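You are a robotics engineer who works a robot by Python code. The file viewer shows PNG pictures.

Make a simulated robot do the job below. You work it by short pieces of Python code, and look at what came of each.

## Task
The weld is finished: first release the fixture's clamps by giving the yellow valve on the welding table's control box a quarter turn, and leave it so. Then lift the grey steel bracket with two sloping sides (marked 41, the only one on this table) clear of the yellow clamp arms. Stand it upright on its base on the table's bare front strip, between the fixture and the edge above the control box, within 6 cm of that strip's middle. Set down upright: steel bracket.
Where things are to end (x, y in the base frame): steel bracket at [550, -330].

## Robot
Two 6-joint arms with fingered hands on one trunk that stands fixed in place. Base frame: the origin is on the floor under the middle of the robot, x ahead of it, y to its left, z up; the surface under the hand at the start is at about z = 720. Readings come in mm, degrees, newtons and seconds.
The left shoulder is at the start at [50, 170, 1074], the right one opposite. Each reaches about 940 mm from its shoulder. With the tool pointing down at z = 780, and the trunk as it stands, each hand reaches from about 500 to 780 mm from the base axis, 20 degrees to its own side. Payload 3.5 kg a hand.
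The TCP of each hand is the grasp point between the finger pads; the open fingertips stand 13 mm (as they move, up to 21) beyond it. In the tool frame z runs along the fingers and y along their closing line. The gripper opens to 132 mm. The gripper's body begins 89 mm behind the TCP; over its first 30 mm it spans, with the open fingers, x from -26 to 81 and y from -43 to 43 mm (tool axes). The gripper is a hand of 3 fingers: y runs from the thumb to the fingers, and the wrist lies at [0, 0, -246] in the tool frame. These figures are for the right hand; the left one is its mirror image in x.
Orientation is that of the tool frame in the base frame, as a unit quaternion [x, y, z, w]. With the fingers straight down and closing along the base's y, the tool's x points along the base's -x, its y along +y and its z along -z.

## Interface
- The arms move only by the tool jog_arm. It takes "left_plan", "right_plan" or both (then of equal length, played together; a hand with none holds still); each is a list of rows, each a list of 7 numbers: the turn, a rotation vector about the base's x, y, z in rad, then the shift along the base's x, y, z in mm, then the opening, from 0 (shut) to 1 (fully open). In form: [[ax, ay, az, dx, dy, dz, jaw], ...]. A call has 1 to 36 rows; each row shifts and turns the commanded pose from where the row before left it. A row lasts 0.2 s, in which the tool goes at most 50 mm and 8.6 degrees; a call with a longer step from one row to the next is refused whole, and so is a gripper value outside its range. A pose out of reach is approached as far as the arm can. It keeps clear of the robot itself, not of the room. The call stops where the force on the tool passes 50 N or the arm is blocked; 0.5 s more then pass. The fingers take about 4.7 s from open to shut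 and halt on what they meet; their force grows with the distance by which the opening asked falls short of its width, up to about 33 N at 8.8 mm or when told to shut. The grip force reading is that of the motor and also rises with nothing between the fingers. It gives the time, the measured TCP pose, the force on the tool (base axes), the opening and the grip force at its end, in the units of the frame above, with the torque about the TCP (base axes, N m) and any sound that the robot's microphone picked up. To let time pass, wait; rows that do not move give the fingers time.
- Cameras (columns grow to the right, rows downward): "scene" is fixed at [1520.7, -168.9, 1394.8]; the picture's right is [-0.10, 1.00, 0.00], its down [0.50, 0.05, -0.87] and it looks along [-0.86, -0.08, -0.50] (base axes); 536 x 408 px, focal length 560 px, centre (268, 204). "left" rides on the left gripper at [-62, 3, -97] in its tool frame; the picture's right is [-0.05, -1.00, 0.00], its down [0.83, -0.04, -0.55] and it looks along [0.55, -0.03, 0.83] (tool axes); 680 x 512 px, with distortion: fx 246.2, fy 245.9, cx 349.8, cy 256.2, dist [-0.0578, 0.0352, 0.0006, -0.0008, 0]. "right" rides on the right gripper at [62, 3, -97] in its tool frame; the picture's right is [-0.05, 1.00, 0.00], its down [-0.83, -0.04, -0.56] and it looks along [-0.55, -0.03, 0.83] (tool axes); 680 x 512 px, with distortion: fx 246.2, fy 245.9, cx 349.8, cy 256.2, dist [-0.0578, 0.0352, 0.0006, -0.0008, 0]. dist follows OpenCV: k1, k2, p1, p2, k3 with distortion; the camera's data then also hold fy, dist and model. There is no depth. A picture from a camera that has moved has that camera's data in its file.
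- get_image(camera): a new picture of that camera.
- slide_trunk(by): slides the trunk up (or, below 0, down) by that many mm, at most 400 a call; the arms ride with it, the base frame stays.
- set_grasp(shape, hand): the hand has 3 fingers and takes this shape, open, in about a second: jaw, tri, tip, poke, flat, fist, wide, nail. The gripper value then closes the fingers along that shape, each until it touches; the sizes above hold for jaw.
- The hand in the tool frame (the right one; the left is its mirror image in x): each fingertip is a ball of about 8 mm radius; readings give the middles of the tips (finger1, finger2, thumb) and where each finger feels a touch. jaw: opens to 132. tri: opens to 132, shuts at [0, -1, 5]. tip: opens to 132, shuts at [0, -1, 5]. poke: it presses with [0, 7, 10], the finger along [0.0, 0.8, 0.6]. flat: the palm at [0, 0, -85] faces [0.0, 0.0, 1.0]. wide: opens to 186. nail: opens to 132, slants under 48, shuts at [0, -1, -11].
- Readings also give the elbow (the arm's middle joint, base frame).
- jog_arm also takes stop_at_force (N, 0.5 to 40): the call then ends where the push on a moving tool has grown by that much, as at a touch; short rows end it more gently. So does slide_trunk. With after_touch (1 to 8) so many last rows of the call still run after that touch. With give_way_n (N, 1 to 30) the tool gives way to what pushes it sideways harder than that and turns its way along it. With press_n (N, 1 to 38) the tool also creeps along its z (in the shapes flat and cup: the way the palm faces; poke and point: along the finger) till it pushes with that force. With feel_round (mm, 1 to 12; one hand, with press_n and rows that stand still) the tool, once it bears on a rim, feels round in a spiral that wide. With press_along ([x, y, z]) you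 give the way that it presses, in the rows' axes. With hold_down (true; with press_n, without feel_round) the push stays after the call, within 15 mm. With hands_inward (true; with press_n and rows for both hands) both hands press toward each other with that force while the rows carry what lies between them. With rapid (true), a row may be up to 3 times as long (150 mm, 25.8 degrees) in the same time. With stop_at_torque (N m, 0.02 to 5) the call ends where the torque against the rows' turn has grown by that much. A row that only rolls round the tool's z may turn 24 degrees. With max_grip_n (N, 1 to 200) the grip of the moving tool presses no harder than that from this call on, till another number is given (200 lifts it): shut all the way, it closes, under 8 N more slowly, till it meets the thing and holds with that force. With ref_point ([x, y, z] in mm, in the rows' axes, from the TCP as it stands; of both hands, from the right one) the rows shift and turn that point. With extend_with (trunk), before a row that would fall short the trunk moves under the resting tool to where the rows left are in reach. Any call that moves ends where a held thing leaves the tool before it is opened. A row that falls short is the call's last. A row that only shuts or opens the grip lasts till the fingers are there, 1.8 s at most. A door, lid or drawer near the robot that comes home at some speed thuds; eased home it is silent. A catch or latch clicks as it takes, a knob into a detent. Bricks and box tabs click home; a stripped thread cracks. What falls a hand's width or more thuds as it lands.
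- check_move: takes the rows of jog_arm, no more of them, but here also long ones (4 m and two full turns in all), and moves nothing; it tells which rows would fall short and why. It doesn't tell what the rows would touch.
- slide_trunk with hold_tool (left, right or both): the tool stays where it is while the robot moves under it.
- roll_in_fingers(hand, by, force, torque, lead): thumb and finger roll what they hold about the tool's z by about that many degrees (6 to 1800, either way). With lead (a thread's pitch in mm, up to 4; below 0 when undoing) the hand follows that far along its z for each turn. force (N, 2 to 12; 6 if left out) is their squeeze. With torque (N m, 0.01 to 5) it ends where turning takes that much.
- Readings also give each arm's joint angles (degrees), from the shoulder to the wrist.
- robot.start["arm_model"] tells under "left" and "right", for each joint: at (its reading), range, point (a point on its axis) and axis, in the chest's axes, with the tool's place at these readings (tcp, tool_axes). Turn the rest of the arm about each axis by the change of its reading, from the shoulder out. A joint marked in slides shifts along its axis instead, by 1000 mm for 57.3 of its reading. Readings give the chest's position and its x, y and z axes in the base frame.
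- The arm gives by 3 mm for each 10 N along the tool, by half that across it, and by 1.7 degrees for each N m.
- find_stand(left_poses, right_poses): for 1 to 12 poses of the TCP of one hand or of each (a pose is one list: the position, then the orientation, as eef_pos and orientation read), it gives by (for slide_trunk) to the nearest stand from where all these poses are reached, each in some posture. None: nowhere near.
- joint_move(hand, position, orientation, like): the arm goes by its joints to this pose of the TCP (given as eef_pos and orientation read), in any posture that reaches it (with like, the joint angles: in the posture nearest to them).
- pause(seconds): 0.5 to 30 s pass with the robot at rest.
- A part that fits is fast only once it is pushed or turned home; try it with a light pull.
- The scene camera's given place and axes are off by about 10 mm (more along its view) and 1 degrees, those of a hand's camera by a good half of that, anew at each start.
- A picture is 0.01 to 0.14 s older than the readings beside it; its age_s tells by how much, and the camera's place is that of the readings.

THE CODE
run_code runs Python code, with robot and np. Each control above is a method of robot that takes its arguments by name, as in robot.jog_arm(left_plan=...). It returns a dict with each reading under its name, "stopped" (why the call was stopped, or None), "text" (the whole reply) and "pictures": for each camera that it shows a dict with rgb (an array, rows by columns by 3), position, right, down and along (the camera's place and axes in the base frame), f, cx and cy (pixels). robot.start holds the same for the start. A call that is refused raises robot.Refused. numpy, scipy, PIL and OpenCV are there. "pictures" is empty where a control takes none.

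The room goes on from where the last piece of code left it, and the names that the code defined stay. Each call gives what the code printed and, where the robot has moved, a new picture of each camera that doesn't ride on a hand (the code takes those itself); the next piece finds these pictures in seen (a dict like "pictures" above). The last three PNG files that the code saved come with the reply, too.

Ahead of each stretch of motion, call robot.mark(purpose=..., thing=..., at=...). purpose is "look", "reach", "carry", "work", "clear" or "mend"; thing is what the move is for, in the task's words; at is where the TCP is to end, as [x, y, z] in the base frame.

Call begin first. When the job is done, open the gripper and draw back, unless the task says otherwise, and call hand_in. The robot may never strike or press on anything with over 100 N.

Request:
begin()

```text
The code runs in /workdir/runs/start0.
time_s: 0.0
left_eef_pos: [667.9, -32.1, 972.2]
left_orientation: [0.001, 1.0, -0.001, 0.0]
left_wrist_force: [-0.5, 0.5, 0.8]
left_ft_torque: [0.0, 0.0, 0.02]
left_width: 132.0
left_grip_force: 0.0
left_shape: jaw
left_fingertips: [[-11.6, 74.1, 5.6], [12.2, 74.1, 4.8], [-0.3, -74.6, 3.8]]
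left_joint angles: [-18.1, 102.6, 0.0, 14.1, 0.0, -102.6, 108.1]
left_elbow: [579.1, -1.4, 1199.4]
right_eef_pos: [437.9, -395.9, 1039.7]
right_orientation: [0.0, 1.0, -0.001, 0.002]
right_wrist_force: [0.7, -0.9, 0.0]
right_ft_torque: [0.01, 0.0, -0.03]
right_width: 132.0
right_grip_force: 0.1
right_shape: jaw
right_fingertips: [[11.9, 73.8, 5.0], [-11.5, 73.8, 4.9], [-0.2, -74.8, 4.3]]
right_joint angles: [30.0, 115.4, 0.0, 4.4, 0.0, -115.2, -120.0]
right_elbow: [359.4, -349.1, 1246.5]
trunk travel left (down, up): [-559.0, 151.0]
chest position: [-0.2, 0.7, 1072.2]
chest axes: [[1.0, -0.0004, -0.0001], [0.0004, 1.0, 0.0005], [0.0001, -0.0005, 1.0]]
at 0 s; pictures: scene
```

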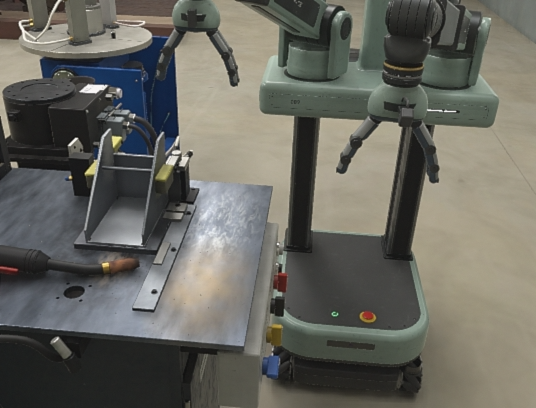

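```python
from PIL import Image
import json
print(robot.start.keys())
print(robot.start['arm_model'])
P={}
for c in ['scene','left','right']:
    r=robot.get_image(camera=c)
    p=r['pictures'][c]
    P[c]=p
    print(c,{k:v for k,v in p.items() if k!='rgb'})
    im=Image.fromarray(p['rgb'])
    im=im.resize((im.width*2,im.height*2),Image.LANCZOS)
    im.save(c+'.png')
print(r['text'])
```

```text
dict_keys(['stopped', 'text', 'time_s', 'left_eef_pos', 'left_orientation', 'left_wrist_force', 'left_ft_torque', 'left_width', 'left_grip_force', 'left_shape', 'left_fingertips', 'left_joint angles', 'left_elbow', 'right_eef_pos', 'right_orientation', 'right_wrist_force', 'right_ft_torque', 'right_width', 'right_grip_force', 'right_shape', 'right_fingertips', 'right_joint angles', 'right_elbow', 'trunk travel left (down, up)', 'chest position', 'chest axes', 'pictures', 'arm_model'])
{'left': {'at': [-18.15, 102.62, 0.01, 14.14, -0.03, -102.57, 108.07], 'range': [[-107.0, 107.0], [38.0, 138.0], [0.0, 0.0], [0.0, 16.0], [-164.0, 164.0], [-115.0, 115.0], [-172.0, 172.0]], 'point': [[49.9, 170.5, -129.4], [49.9, 170.5, 0.6], [328.0, 79.4, 66.3], [575.4, -1.7, 124.6], [575.4, -1.7, 124.6], [668.2, -32.0, 146.5], [668.2, -32.1, 81.5]], 'axis': [[-0.0001, 0.0005, 1.0], [-0.3114, -0.9503, 0.0004], [0.0, 0.0, 0.0], [0.9273, -0.3038, 0.2188], [-0.9273, 0.3038, -0.2188], [-0.3113, -0.9503, 0.0], [-0.0011, 0.0003, 1.0]], 'slides': [False, False, False, True, False, False, False], 'tcp': [668.4, -32.1, -99.8], 'tool_axes': [[-1.0, 0.0012, -0.0011], [0.0012, 1.0, -0.0003], [0.0011, -0.0003, -1.0]]}, 'right': {'at': [30.01, 115.43, 0.0, 4.37, 0.0, -115.17, -119.98], 'range': [[-107.0, 107.0], [38.0, 138.0], [0.0, 0.0], [0.0, 16.0], [-164.0, 164.0], [-115.0, 115.0], [-172.0, 172.0]], 'point':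 [[49.9, -169.5, -129.2], [49.8, -169.5, 0.8], [284.4, -304.9, 129.7], [359.8, -348.4, 171.2], [359.8, -348.4, 171.2], [438.0, -393.5, 214.1], [438.3, -393.7, 149.1]], 'axis': [[0.0001, -0.0005, -1.0], [-0.5001, -0.866, 0.0004], [0.0, 0.0, 0.0], [0.782, -0.4514, 0.4298], [0.782, -0.4514, 0.4298], [-0.5001, -0.866, 0.0004], [0.0042, -0.0029, -1.0]], 'slides': [False, False, False, True, False, False, False], 'tcp': [439.0, -394.2, -32.2], 'tool_axes': [[-1.0, 0.0004, -0.0042], [0.0004, 1.0, -0.0029], [0.0042, -0.0029, -1.0]]}}
scene {'position': array([1520.7, -168.9, 1394.8]), 'right': array([-0.0972,  0.9953,  0.    ]), 'down': array([ 0.4951,  0.0483, -0.8675]), 'along': array([-0.8634, -0.0843, -0.4974]), 'f': 560.5, 'cx': 268.0, 'cy': 204.0, 'age_s': 0.025}
left {'position': array([ 731.1,  -31. , 1068.8]), 'right': array([ 5.090e-02, -9.987e-01,  4.000e-04]), 'down': array([-0.8309, -0.0422,  0.5548]), 'along': array([-0.5541, -0.0286, -0.832 ]), 'f': 246.2, 'cx': 349.8, 'cy': 256.2, 'fy': 245.9, 'dist': array([-0.0578,  0.0352,  0.0006, -0.0008,  0.    ]), 'model': 'radial', 'age_s': 0.042}
right {'position': array([ 375.2, -392. , 1137.2]), 'right': array([ 5.340e-02,  9.986e-01, -5.000e-04]), 'down': array([ 0.8284, -0.0441,  0.5585]), 'along': array([ 0.5576, -0.0302, -0.8295]), 'f': 246.2, 'cx': 349.8, 'cy': 256.2, 'fy': 245.9, 'dist': array([-0.0578,  0.0352,  0.0006, -0.0008,  0.    ]), 'model': 'radial', 'age_s': 0.027}
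taken
at 0 s; pictures: scene.png, left.png, right.png
```

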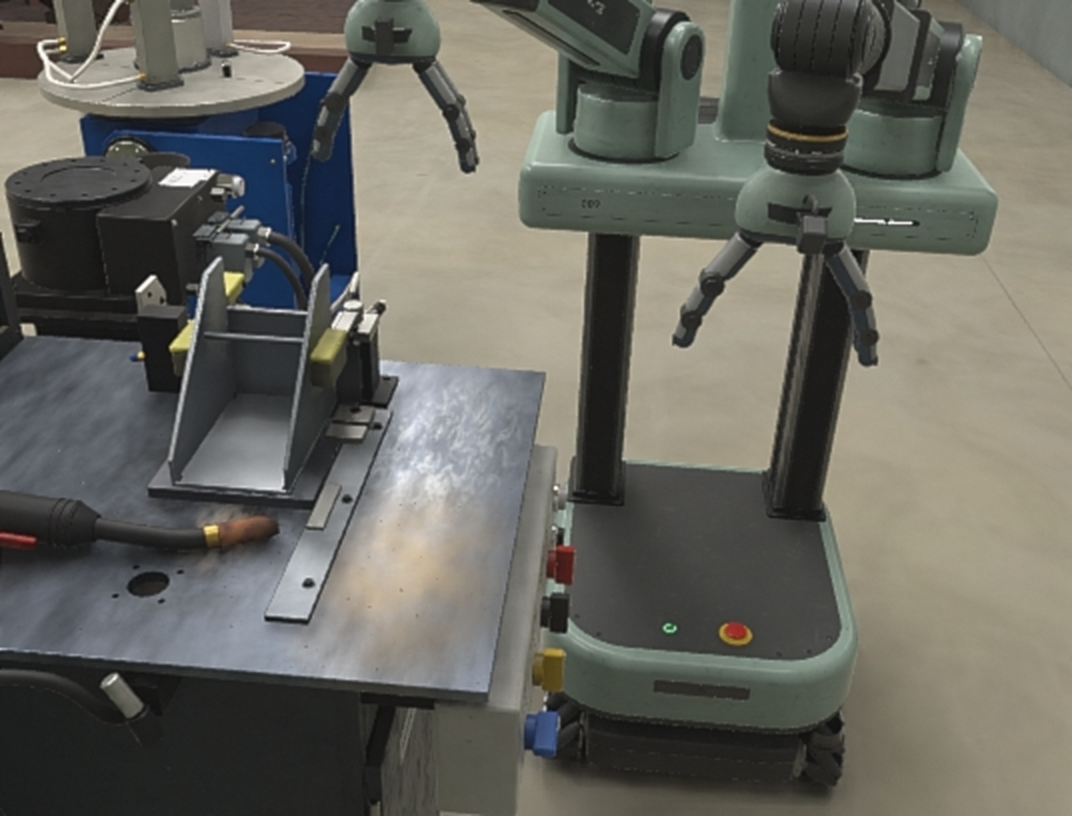

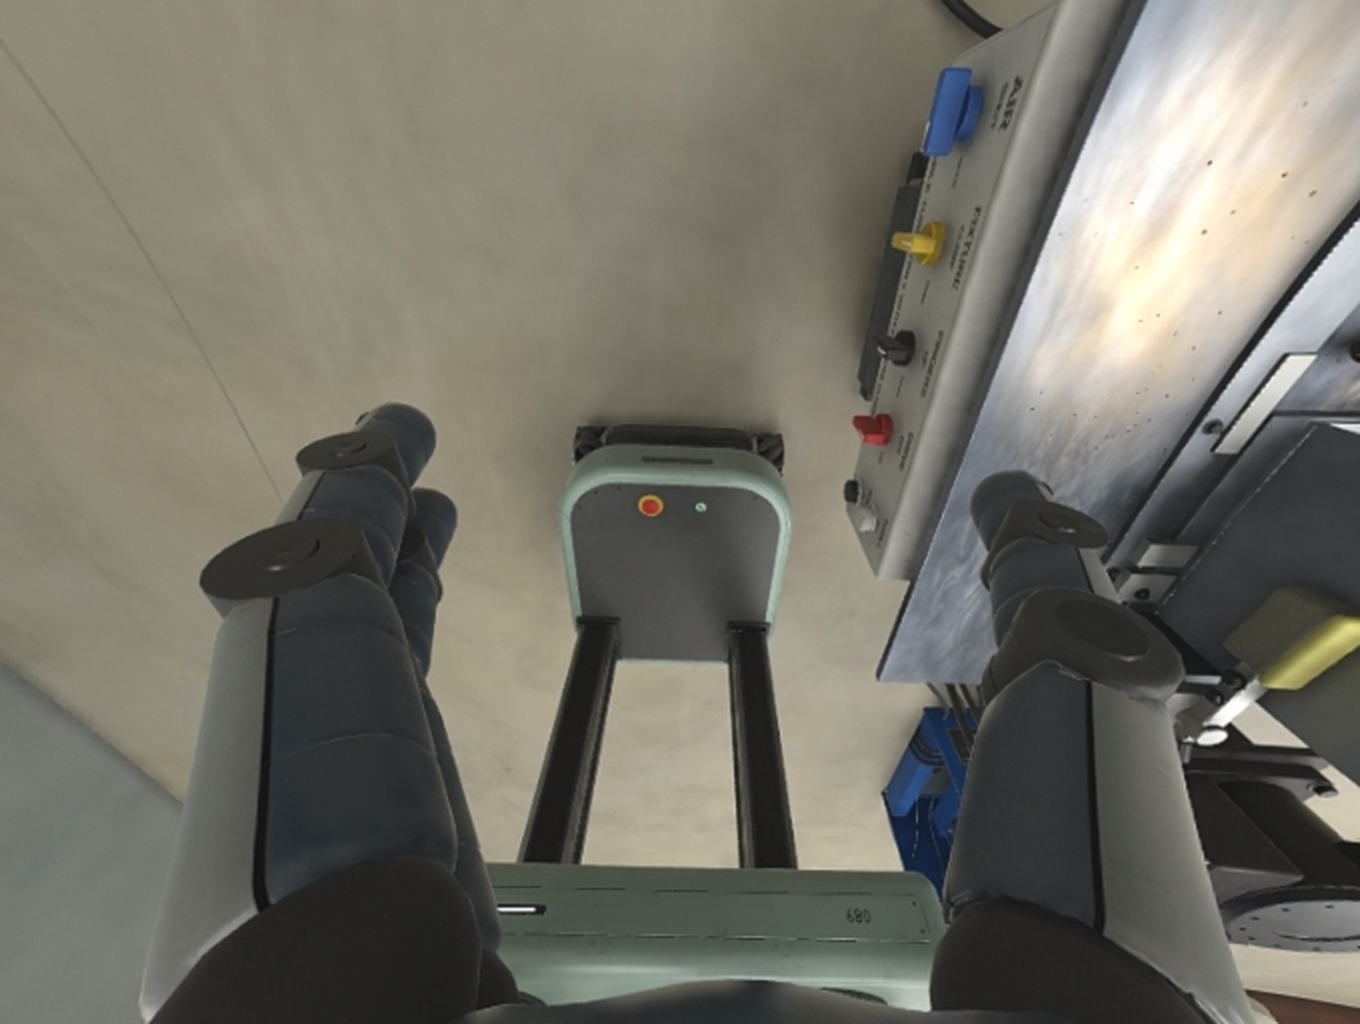

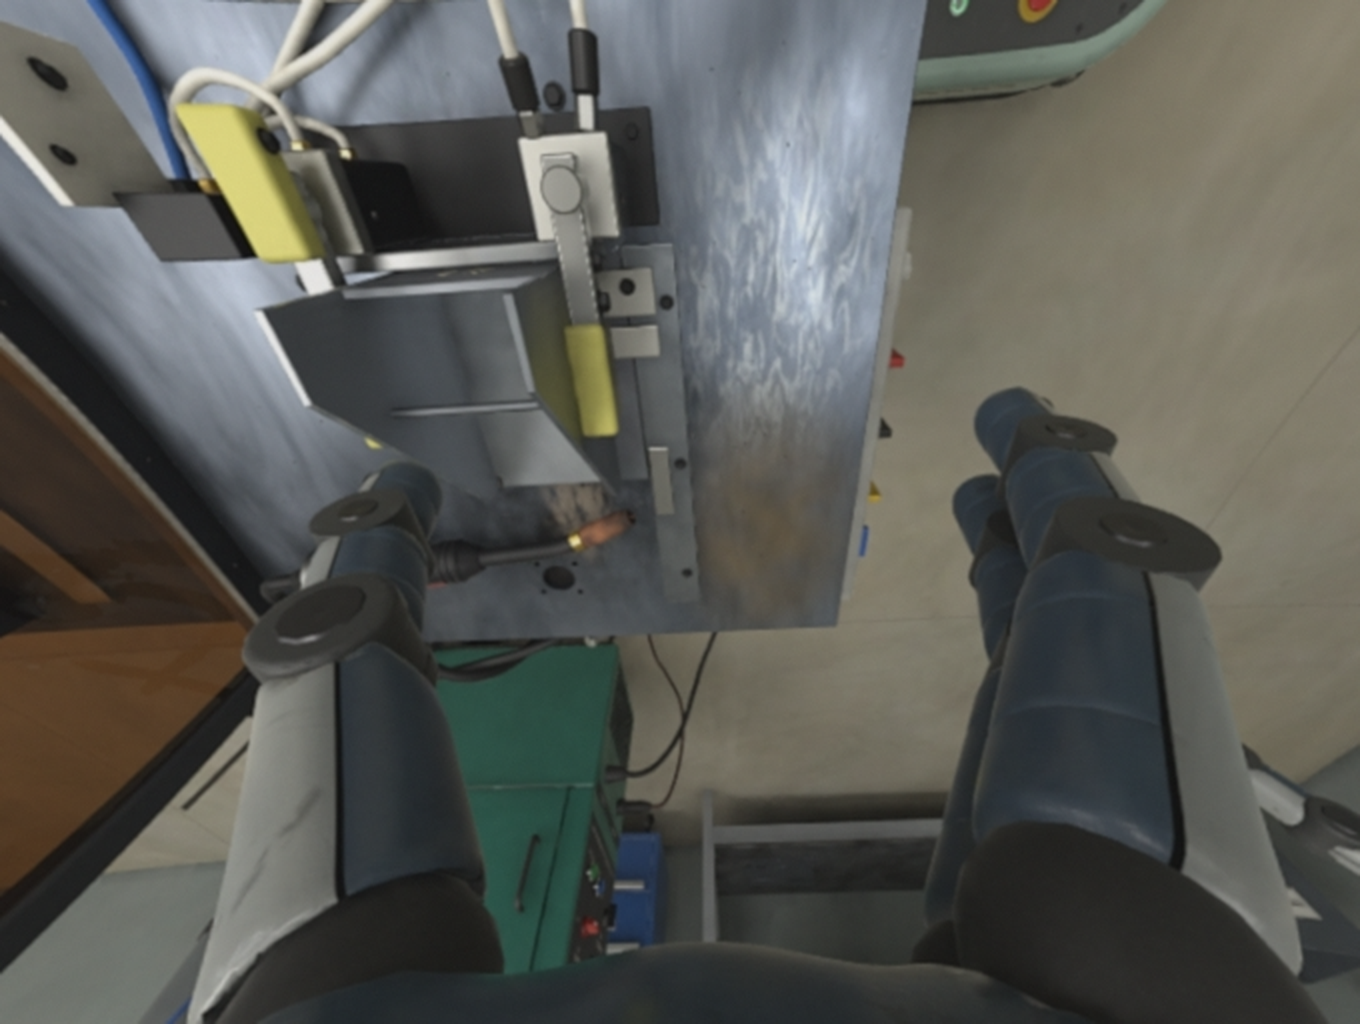

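```python
import cv2
from PIL import ImageDraw
from scipy.spatial.transform import Rotation as R
def ray(p,u,v):
    if 'dist' in p and p.get('dist') is not None:
        K=np.array([[p['f'],0,p['cx']],[0,p['fy'],p['cy']],[0,0,1]])
        x,y=cv2.undistortPointsIter(np.array([[[u,v]]],float),K,np.array(p['dist']),None,None,(cv2.TERM_CRITERIA_COUNT|cv2.TERM_CRITERIA_EPS,100,1e-9))[0,0]
    else:
        x=(u-p['cx'])/p['f'];y=(v-p['cy'])/p['f']
    d=np.array(p['along'])+x*np.array(p['right'])+y*np.array(p['down'])
    return np.array(p['position'],float),d/np.linalg.norm(d)
def proj(p,X):
    d=np.array(X,float)-p['position']
    c=np.array([d@p['right'],d@p['down'],d@p['along']])
    if 'dist' in p and p.get('dist') is not None:
        K=np.array([[p['f'],0,p['cx']],[0,p['fy'],p['cy']],[0,0,1]])
        return cv2.projectPoints(c.reshape(1,1,3),np.zeros(3),np.zeros(3),K,np.array(p['dist']))[0][0,0]
    return np.array([p['cx']+p['f']*c[0]/c[2],p['cy']+p['f']*c[1]/c[2]])
def tri(*obs):
    A=np.zeros((3,3));b=np.zeros(3);rs=[]
    for p,u,v in obs:
        o,d=ray(p,u,v);M=np.eye(3)-np.outer(d,d);A+=M;b+=M@o;rs.append((o,M))
    X=np.linalg.solve(A,b)
    return X.round(1),[round(float(np.linalg.norm(M@(X-o))),1) for o,M in rs]
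def onplane(p,u,v,val,ax=2):
    o,d=ray(p,u,v);return (o+d*(val-o[ax])/d[ax]).round(1)
def crop(p,box,s,name,step=10):
    x0,y0,x1,y1=box
    im=Image.fromarray(p['rgb']).crop(box).resize(((x1-x0)*s,(y1-y0)*s),Image.BICUBIC)
    d=ImageDraw.Draw(im)
    for x in range((x0//step+1)*step,x1,step):
        X=(x-x0+0.5)*s;d.line([X,0,X,8],fill='red');d.text((X+2,8),str(x),fill='red')
    for y in range((y0//step+1)*step,y1,step):
        Y=(y-y0+0.5)*s;d.line([0,Y,8,Y],fill='red');d.text((10,Y-5),str(y),fill='red')
    im.save(name)
crop(P['scene'],(230,210,320,400),6,'a.png')
crop(P['left'],(400,10,560,300),5,'b.png')
crop(P['scene'],(50,110,220,280),7,'c.png')
```

```text
at 0 s; pictures: a.png, b.png, c.png
```

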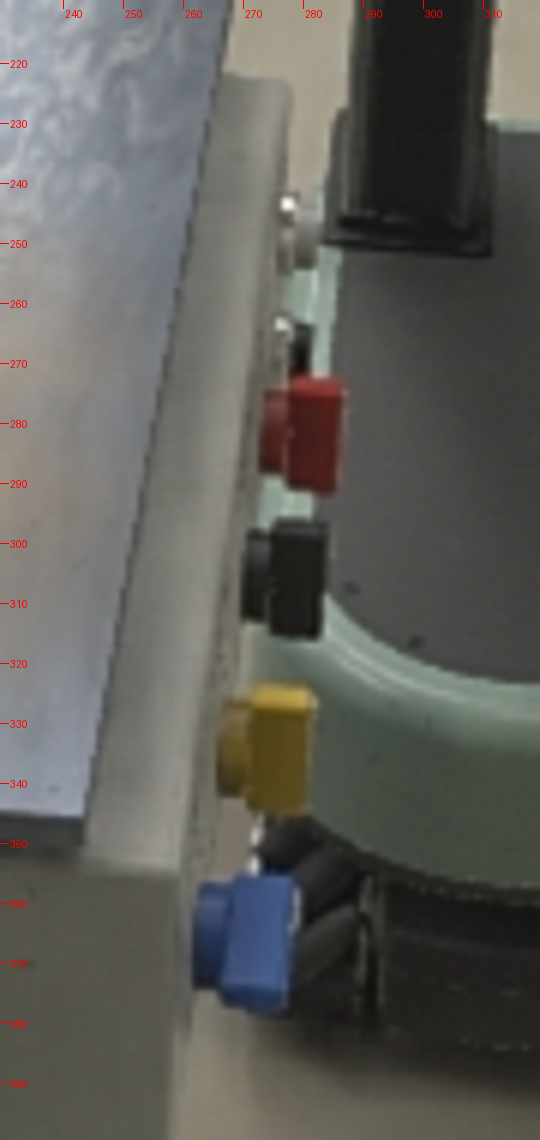

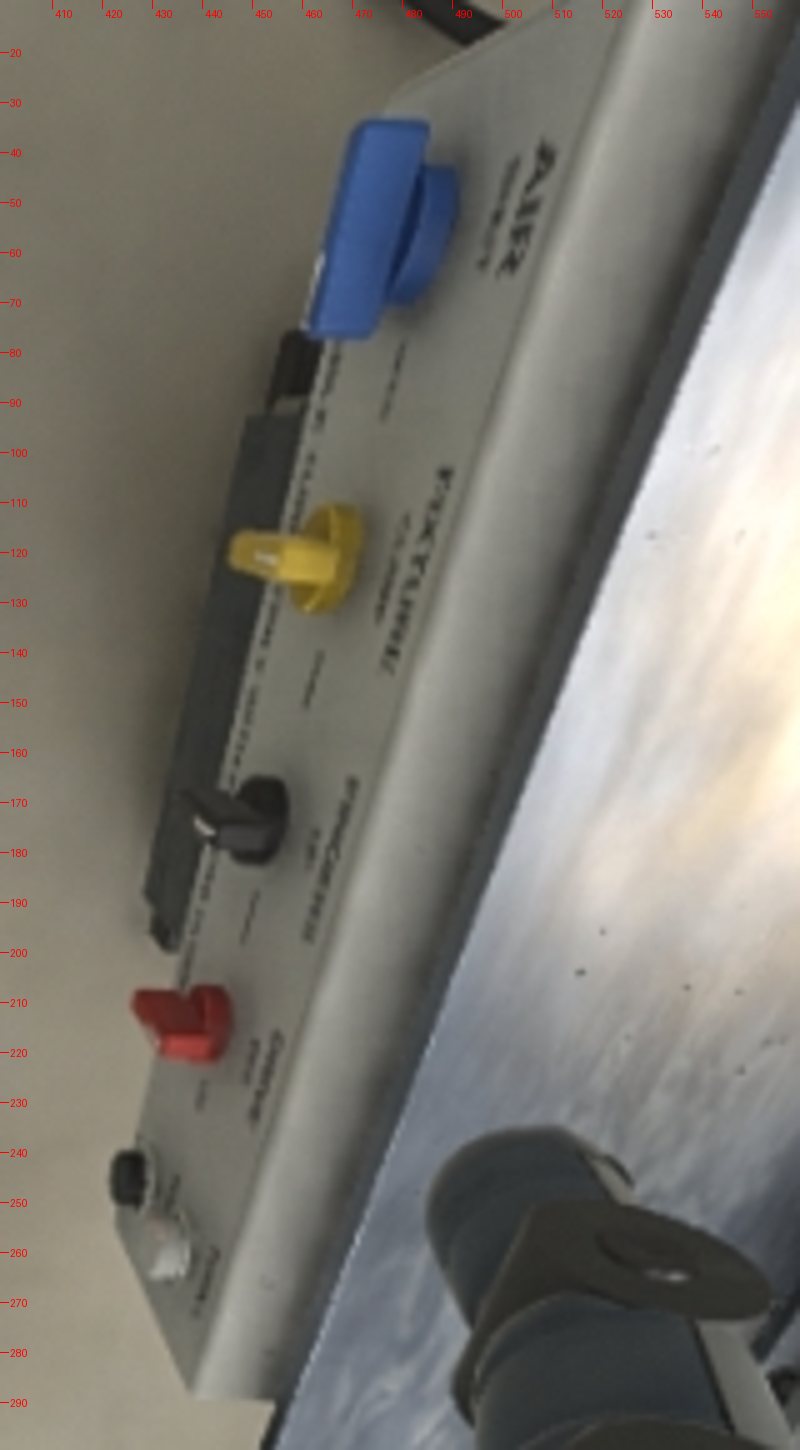

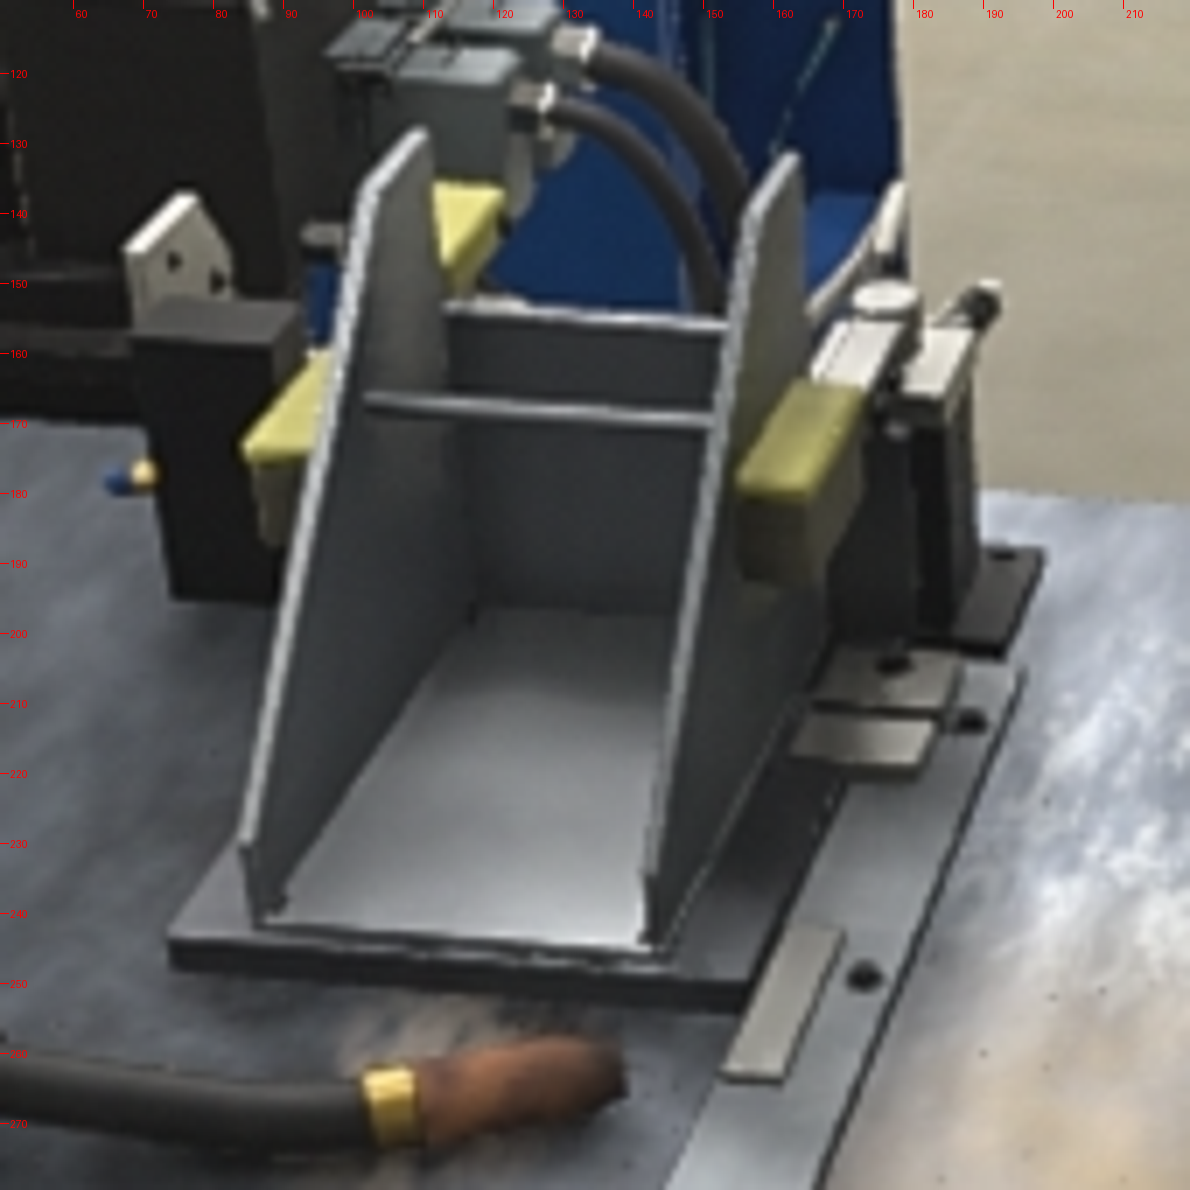

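```python
crop(P['right'],(110,40,360,270),5,'a.png')
crop(P['right'],(340,0,490,330),4,'b.png')
crop(P['left'],(420,130,680,400),5,'c.png')
```

```text
at 0 s; pictures: a.png, b.png, c.png
```

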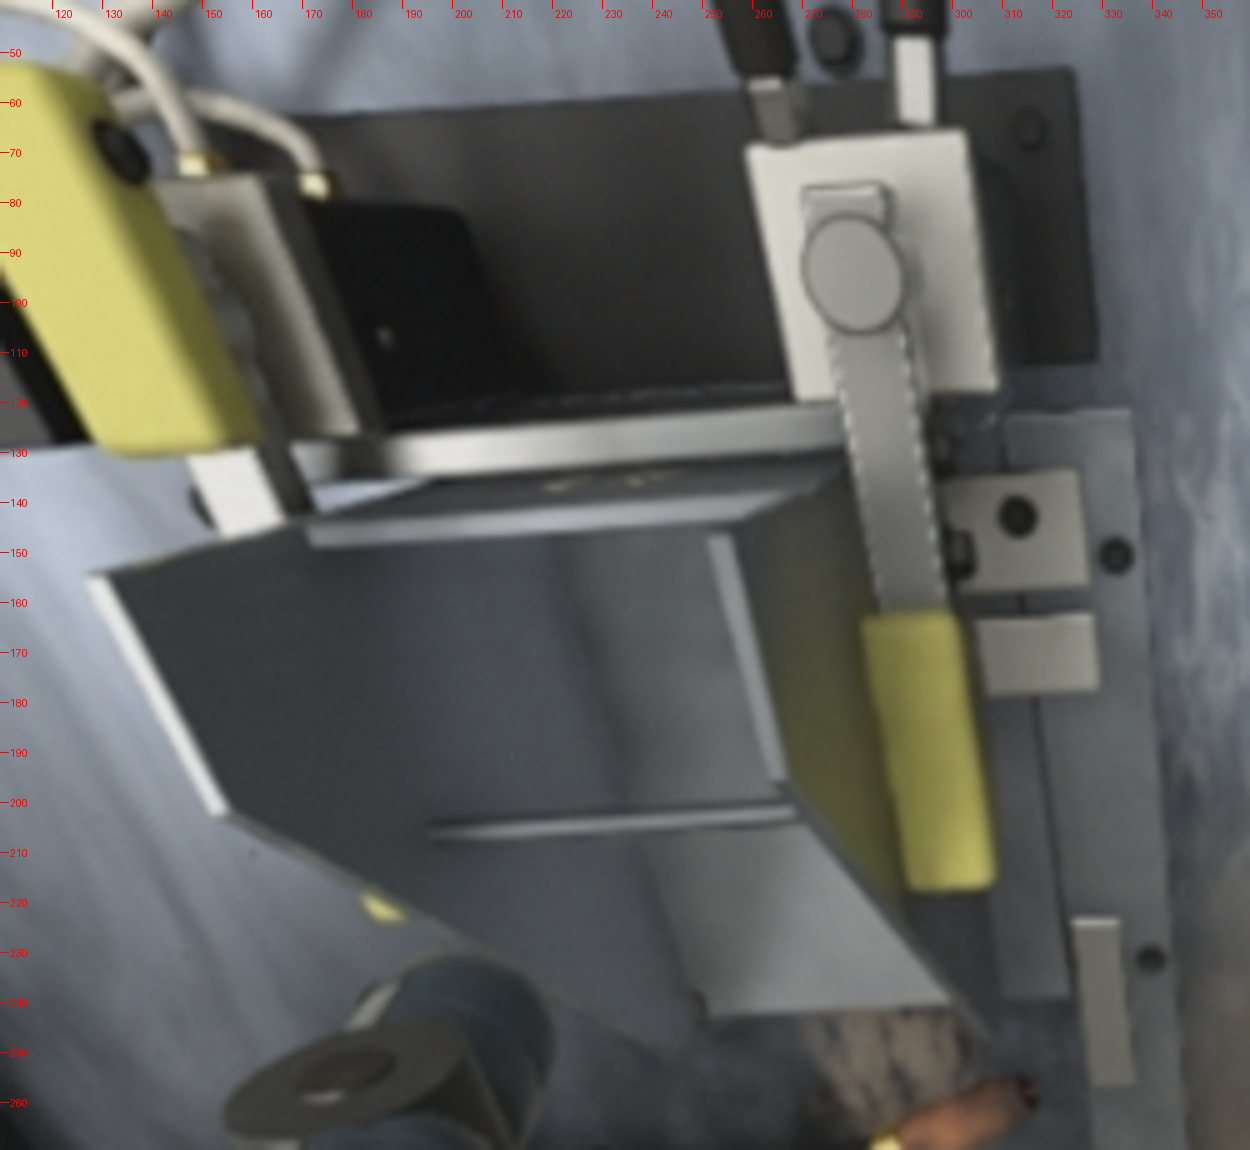

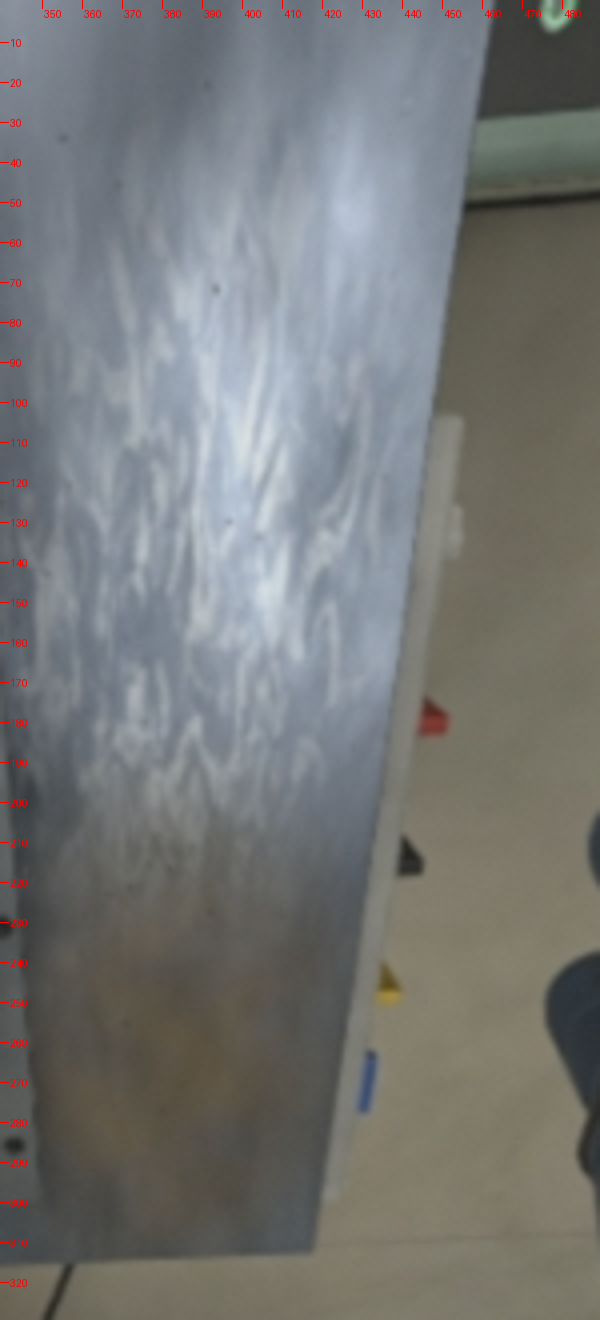

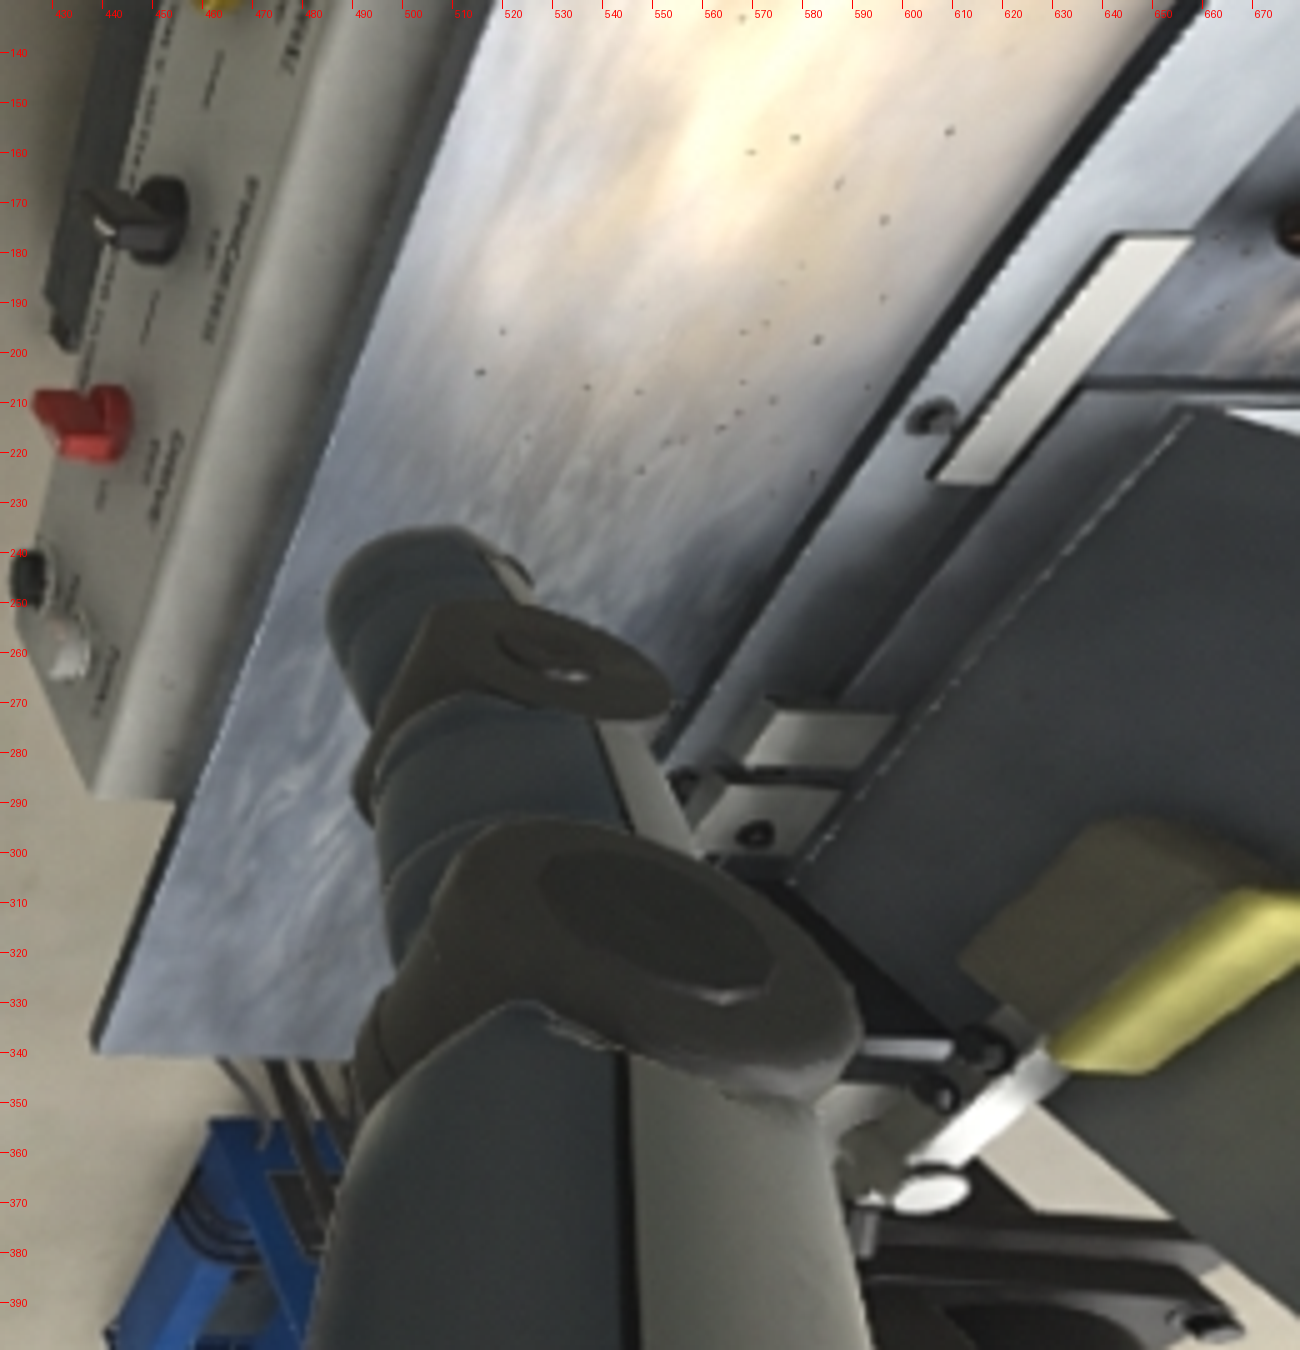

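```python
S,L,Rr=P['scene'],P['left'],P['right']
pts={
'screw mid':[(S,173,249),(Rr,339.7,231.3),(L,606.5,213)],
'screw back':[(S,188,212.5),(Rr,332.7,150.7),(L,555.5,286)],
'screw block':[(S,177,204.3),(Rr,313,142.8),(L,571,296)],
'screw front':[(S,154,291),(Rr,343,285.7)],
'corner +x':[(S,243.5,345.3),(Rr,417.7,312.3)],
'corner -x':[(S,272.5,186),(L,439,340)],
'bar1':[(S,161,263.3),(Rr,336.3,256),(L,642.5,176.5)],
'bar2':[(S,152.7,262.7),(Rr,327.3,256.3),(L,658.5,176.3)],
'bar3':[(S,170,242.3),(Rr,333.3,224.3),(L,606.5,226)],
'yel top':[(S,281,325.5),(Rr,439.5,248.5),(L,454,123)],
'red top':[(S,286.5,273.7),(Rr,451,181),(L,431,219)],
'blk top':[(S,284,297.5),(Rr,445,216.5),(L,441,177)],
'br+y back top':[(S,162.5,131.3),(Rr,253.3,146.8)],
'br+y front top':[(S,156.7,139.5),(Rr,265,195.5)],
'br-y back top':[(S,109.3,128),(Rr,129,155)],
'br-y front top':[(S,102,136),(Rr,153,202)],
'rod-y':[(S,101.5,166.5),(Rr,195,206.5)],
'backwall top -y':[(S,113,153.3),(Rr,171,146)],
'base front -y':[(S,87.5,241),(Rr,251,243)],
'base front +y':[(S,144,246),(L,657,211)],
'clamp+y front':[(S,165.5,179),(Rr,308,216.5),(L,668,308)],
'box corner -x':[(S,277,223),(Rr,454.5,104),(L,439,289)],
}
for k,v in pts.items():
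    print(k,tri(*v), tri(*v[1:]) if len(v)>2 else '')
```

```text
screw mid (array([ 596. , -436.4,  732.9]), [21.6, 14.6, 10.9]) (array([ 599.2, -426.2,  725.1]), [5.1, 5.1])
screw back (array([ 451.2, -436.6,  734.7]), [22.1, 14.4, 11.3]) (array([ 453.3, -426.2,  726.6]), [4.6, 4.6])
screw block (array([ 437. , -464.9,  745.5]), [22.3, 15.3, 10.9]) (array([ 439.1, -454.7,  737.2]), [5.5, 5.5])
screw front (array([ 724.9, -441.5,  737.4]), [16.8, 16.8]) 
corner +x (array([ 827.6, -264.9,  722.9]), [13.0, 13.0]) 
corner -x (array([ 244.9, -276.7,  702.6]), [11.6, 11.6]) 
bar1 (array([ 650.4, -446.7,  734.1]), [22.2, 14.1, 11.5]) (array([ 654. , -436.6,  725.9]), [4.2, 4.2])
bar2 (array([ 650.6, -464.4,  734.4]), [21.4, 14.0, 11.0]) (array([ 654.2, -455.1,  725.9]), [4.7, 4.7])
bar3 (array([ 577.7, -446.6,  736.8]), [21.7, 14.3, 10.5]) (array([ 580.5, -435.9,  729.8]), [4.1, 4.1])
yel top (array([ 698.1, -205.2,  646.1]), [19.3, 9.7, 12.6]) (array([ 702. , -194.5,  638.1]), [2.7, 2.7])
red top (array([ 534.9, -206.2,  648.3]), [19.0, 9.1, 13.0]) (array([ 537.1, -195.3,  639.5]), [2.4, 2.4])
blk top (array([ 614.2, -205.6,  646.7]), [19.2, 9.5, 12.8]) (array([ 617.3, -194.8,  638.4]), [2.6, 2.6])
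br+y back top (array([ 410.7, -491.9,  919.7]), [16.9, 16.9]) 
br+y front top (array([ 454.6, -492.8,  918.7]), [17.1, 17.1]) 
br-y back top (array([ 411.2, -611.5,  915.3]), [20.0, 20.0]) 
br-y front top (array([ 456.1, -612.1,  915.4]), [19.6, 19.6]) 
rod-y (array([ 484.5, -610.2,  859.2]), [19.6, 19.6]) 
backwall top -y (array([ 413.3, -609.5,  857.7]), [19.8, 19.8]) 
base front -y (array([ 604.3, -610. ,  750. ]), [21.1, 21.1]) 
base front +y (array([ 601.7, -507.3,  736.7]), [15.1, 15.1]) 
clamp+y front (array([ 510.5, -466.5,  845.7]), [21.0, 13.3, 11.6]) (array([ 514.3, -457.8,  835.8]), [3.8, 3.8])
box corner -x (array([ 399. , -240.4,  693.1]), [17.4, 10.6, 11.4]) (array([ 399.5, -230.4,  685.6]), [4.6, 4.6])
at 0 s; pictures: none, as the robot has not moved
```

```python
def tips(r,h):
    Rm=R.from_quat(r[h+'_orientation']).as_matrix()
    return np.array(r[h+'_eef_pos'])+np.array(r[h+'_fingertips'])@Rm.T
st=robot.start
for h in ['left','right']:
    for t in tips(st,h):
        print(h,t.round(1),proj(S,t).round(1),proj(P[h],t).round(1))
crop(S,(145,0,255,100),10,'a.png')
crop(S,(325,80,455,195),10,'b.png')
```

```text
left [679.6  42.  966.5] [445.4 182.9] [186.2 219.3]
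left [655.8  42.  967.3] [443. 176.] [199.8 262.3]
left [ 668.1 -106.7  968.5] [354.1 174.7] [495.  256.2]
right [ 426.  -322.1 1034.5] [245.3  87.3] [506.8 216.6]
right [ 449.4 -322.1 1034.7] [243.7  90.9] [493.4 258.5]
right [ 438.1 -470.7 1035.6] [171.9  86.4] [200.1 253.9]
at 0 s; pictures: a.png, b.png
```

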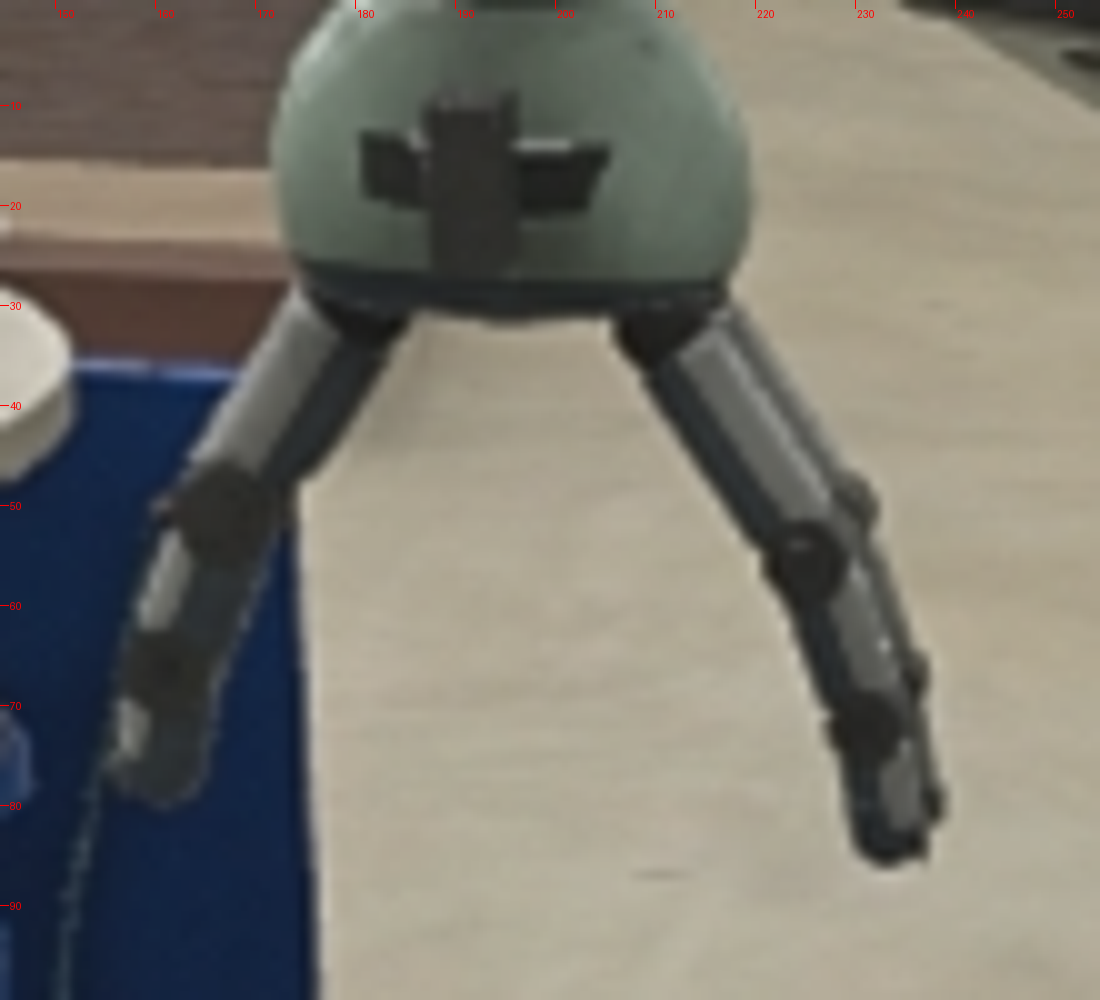

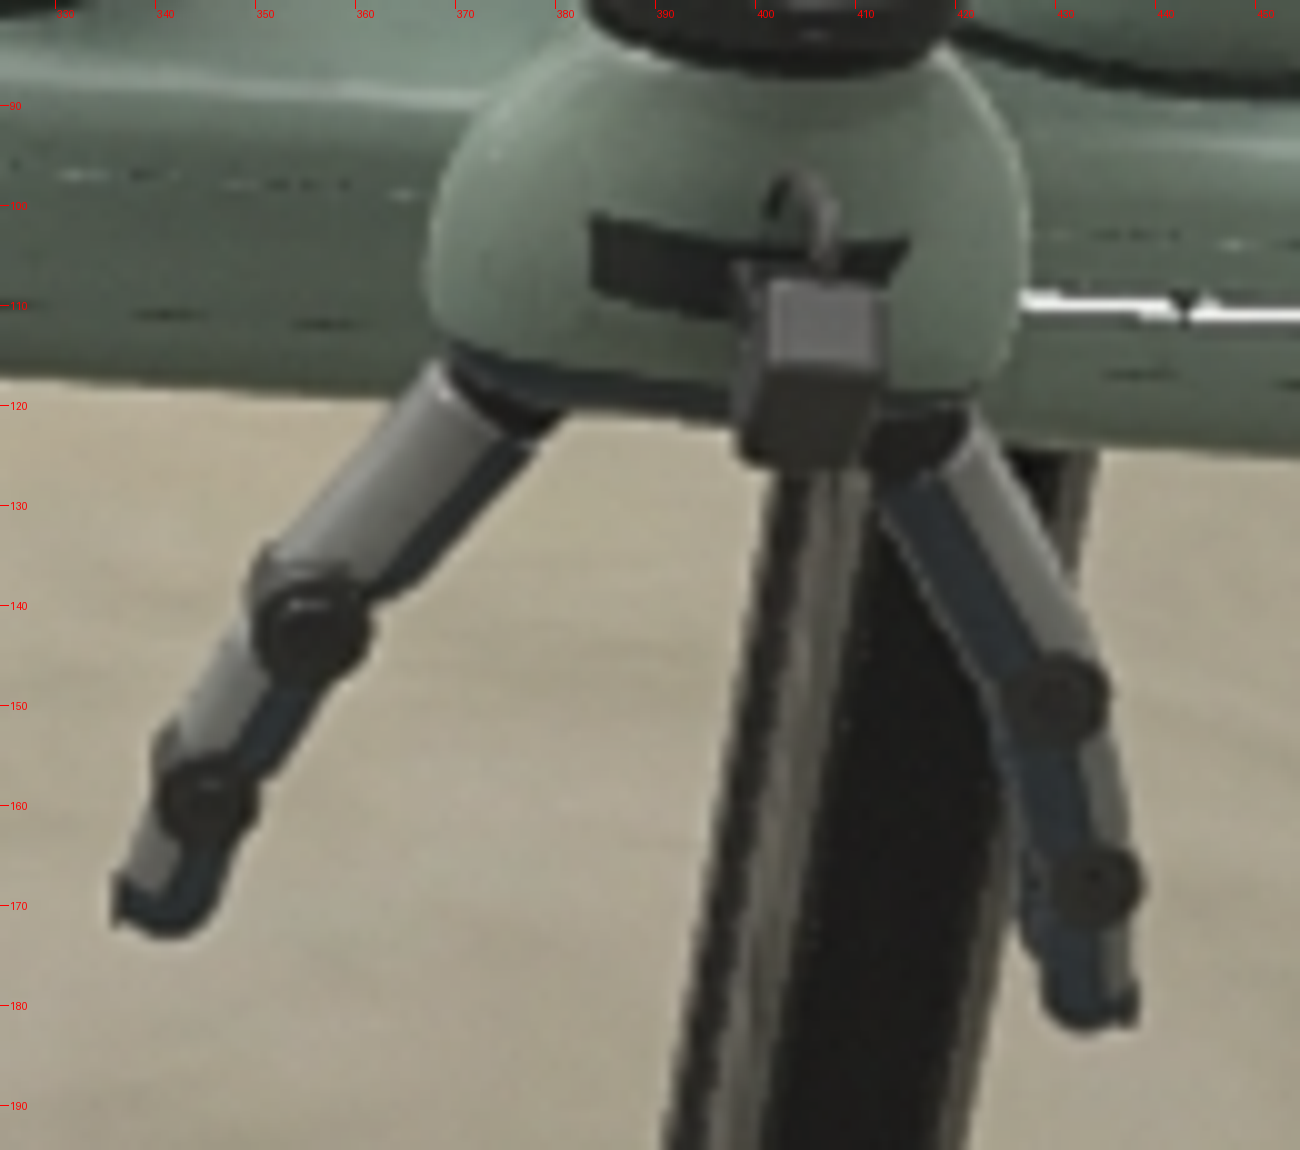

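```python
def multi(items,name):
    ims=[]
    for p,box,s in items:
        crop(p,box,s,'/tmp/t.png');ims.append(Image.open('/tmp/t.png').copy())
    W=sum(i.width for i in ims);H=max(i.height for i in ims)
    o=Image.new('RGB',(W,H));x=0
    for i in ims:o.paste(i,(x,0));x+=i.width
    o.save(name)
multi([(L,(160,190,240,290),8),(L,(470,220,550,300),8)],'a.png')
multi([(Rr,(160,215,240,290),8),(Rr,(465,180,545,290),8)],'b.png')
```

```text
at 0 s; pictures: a.png, t.png, b.png
```

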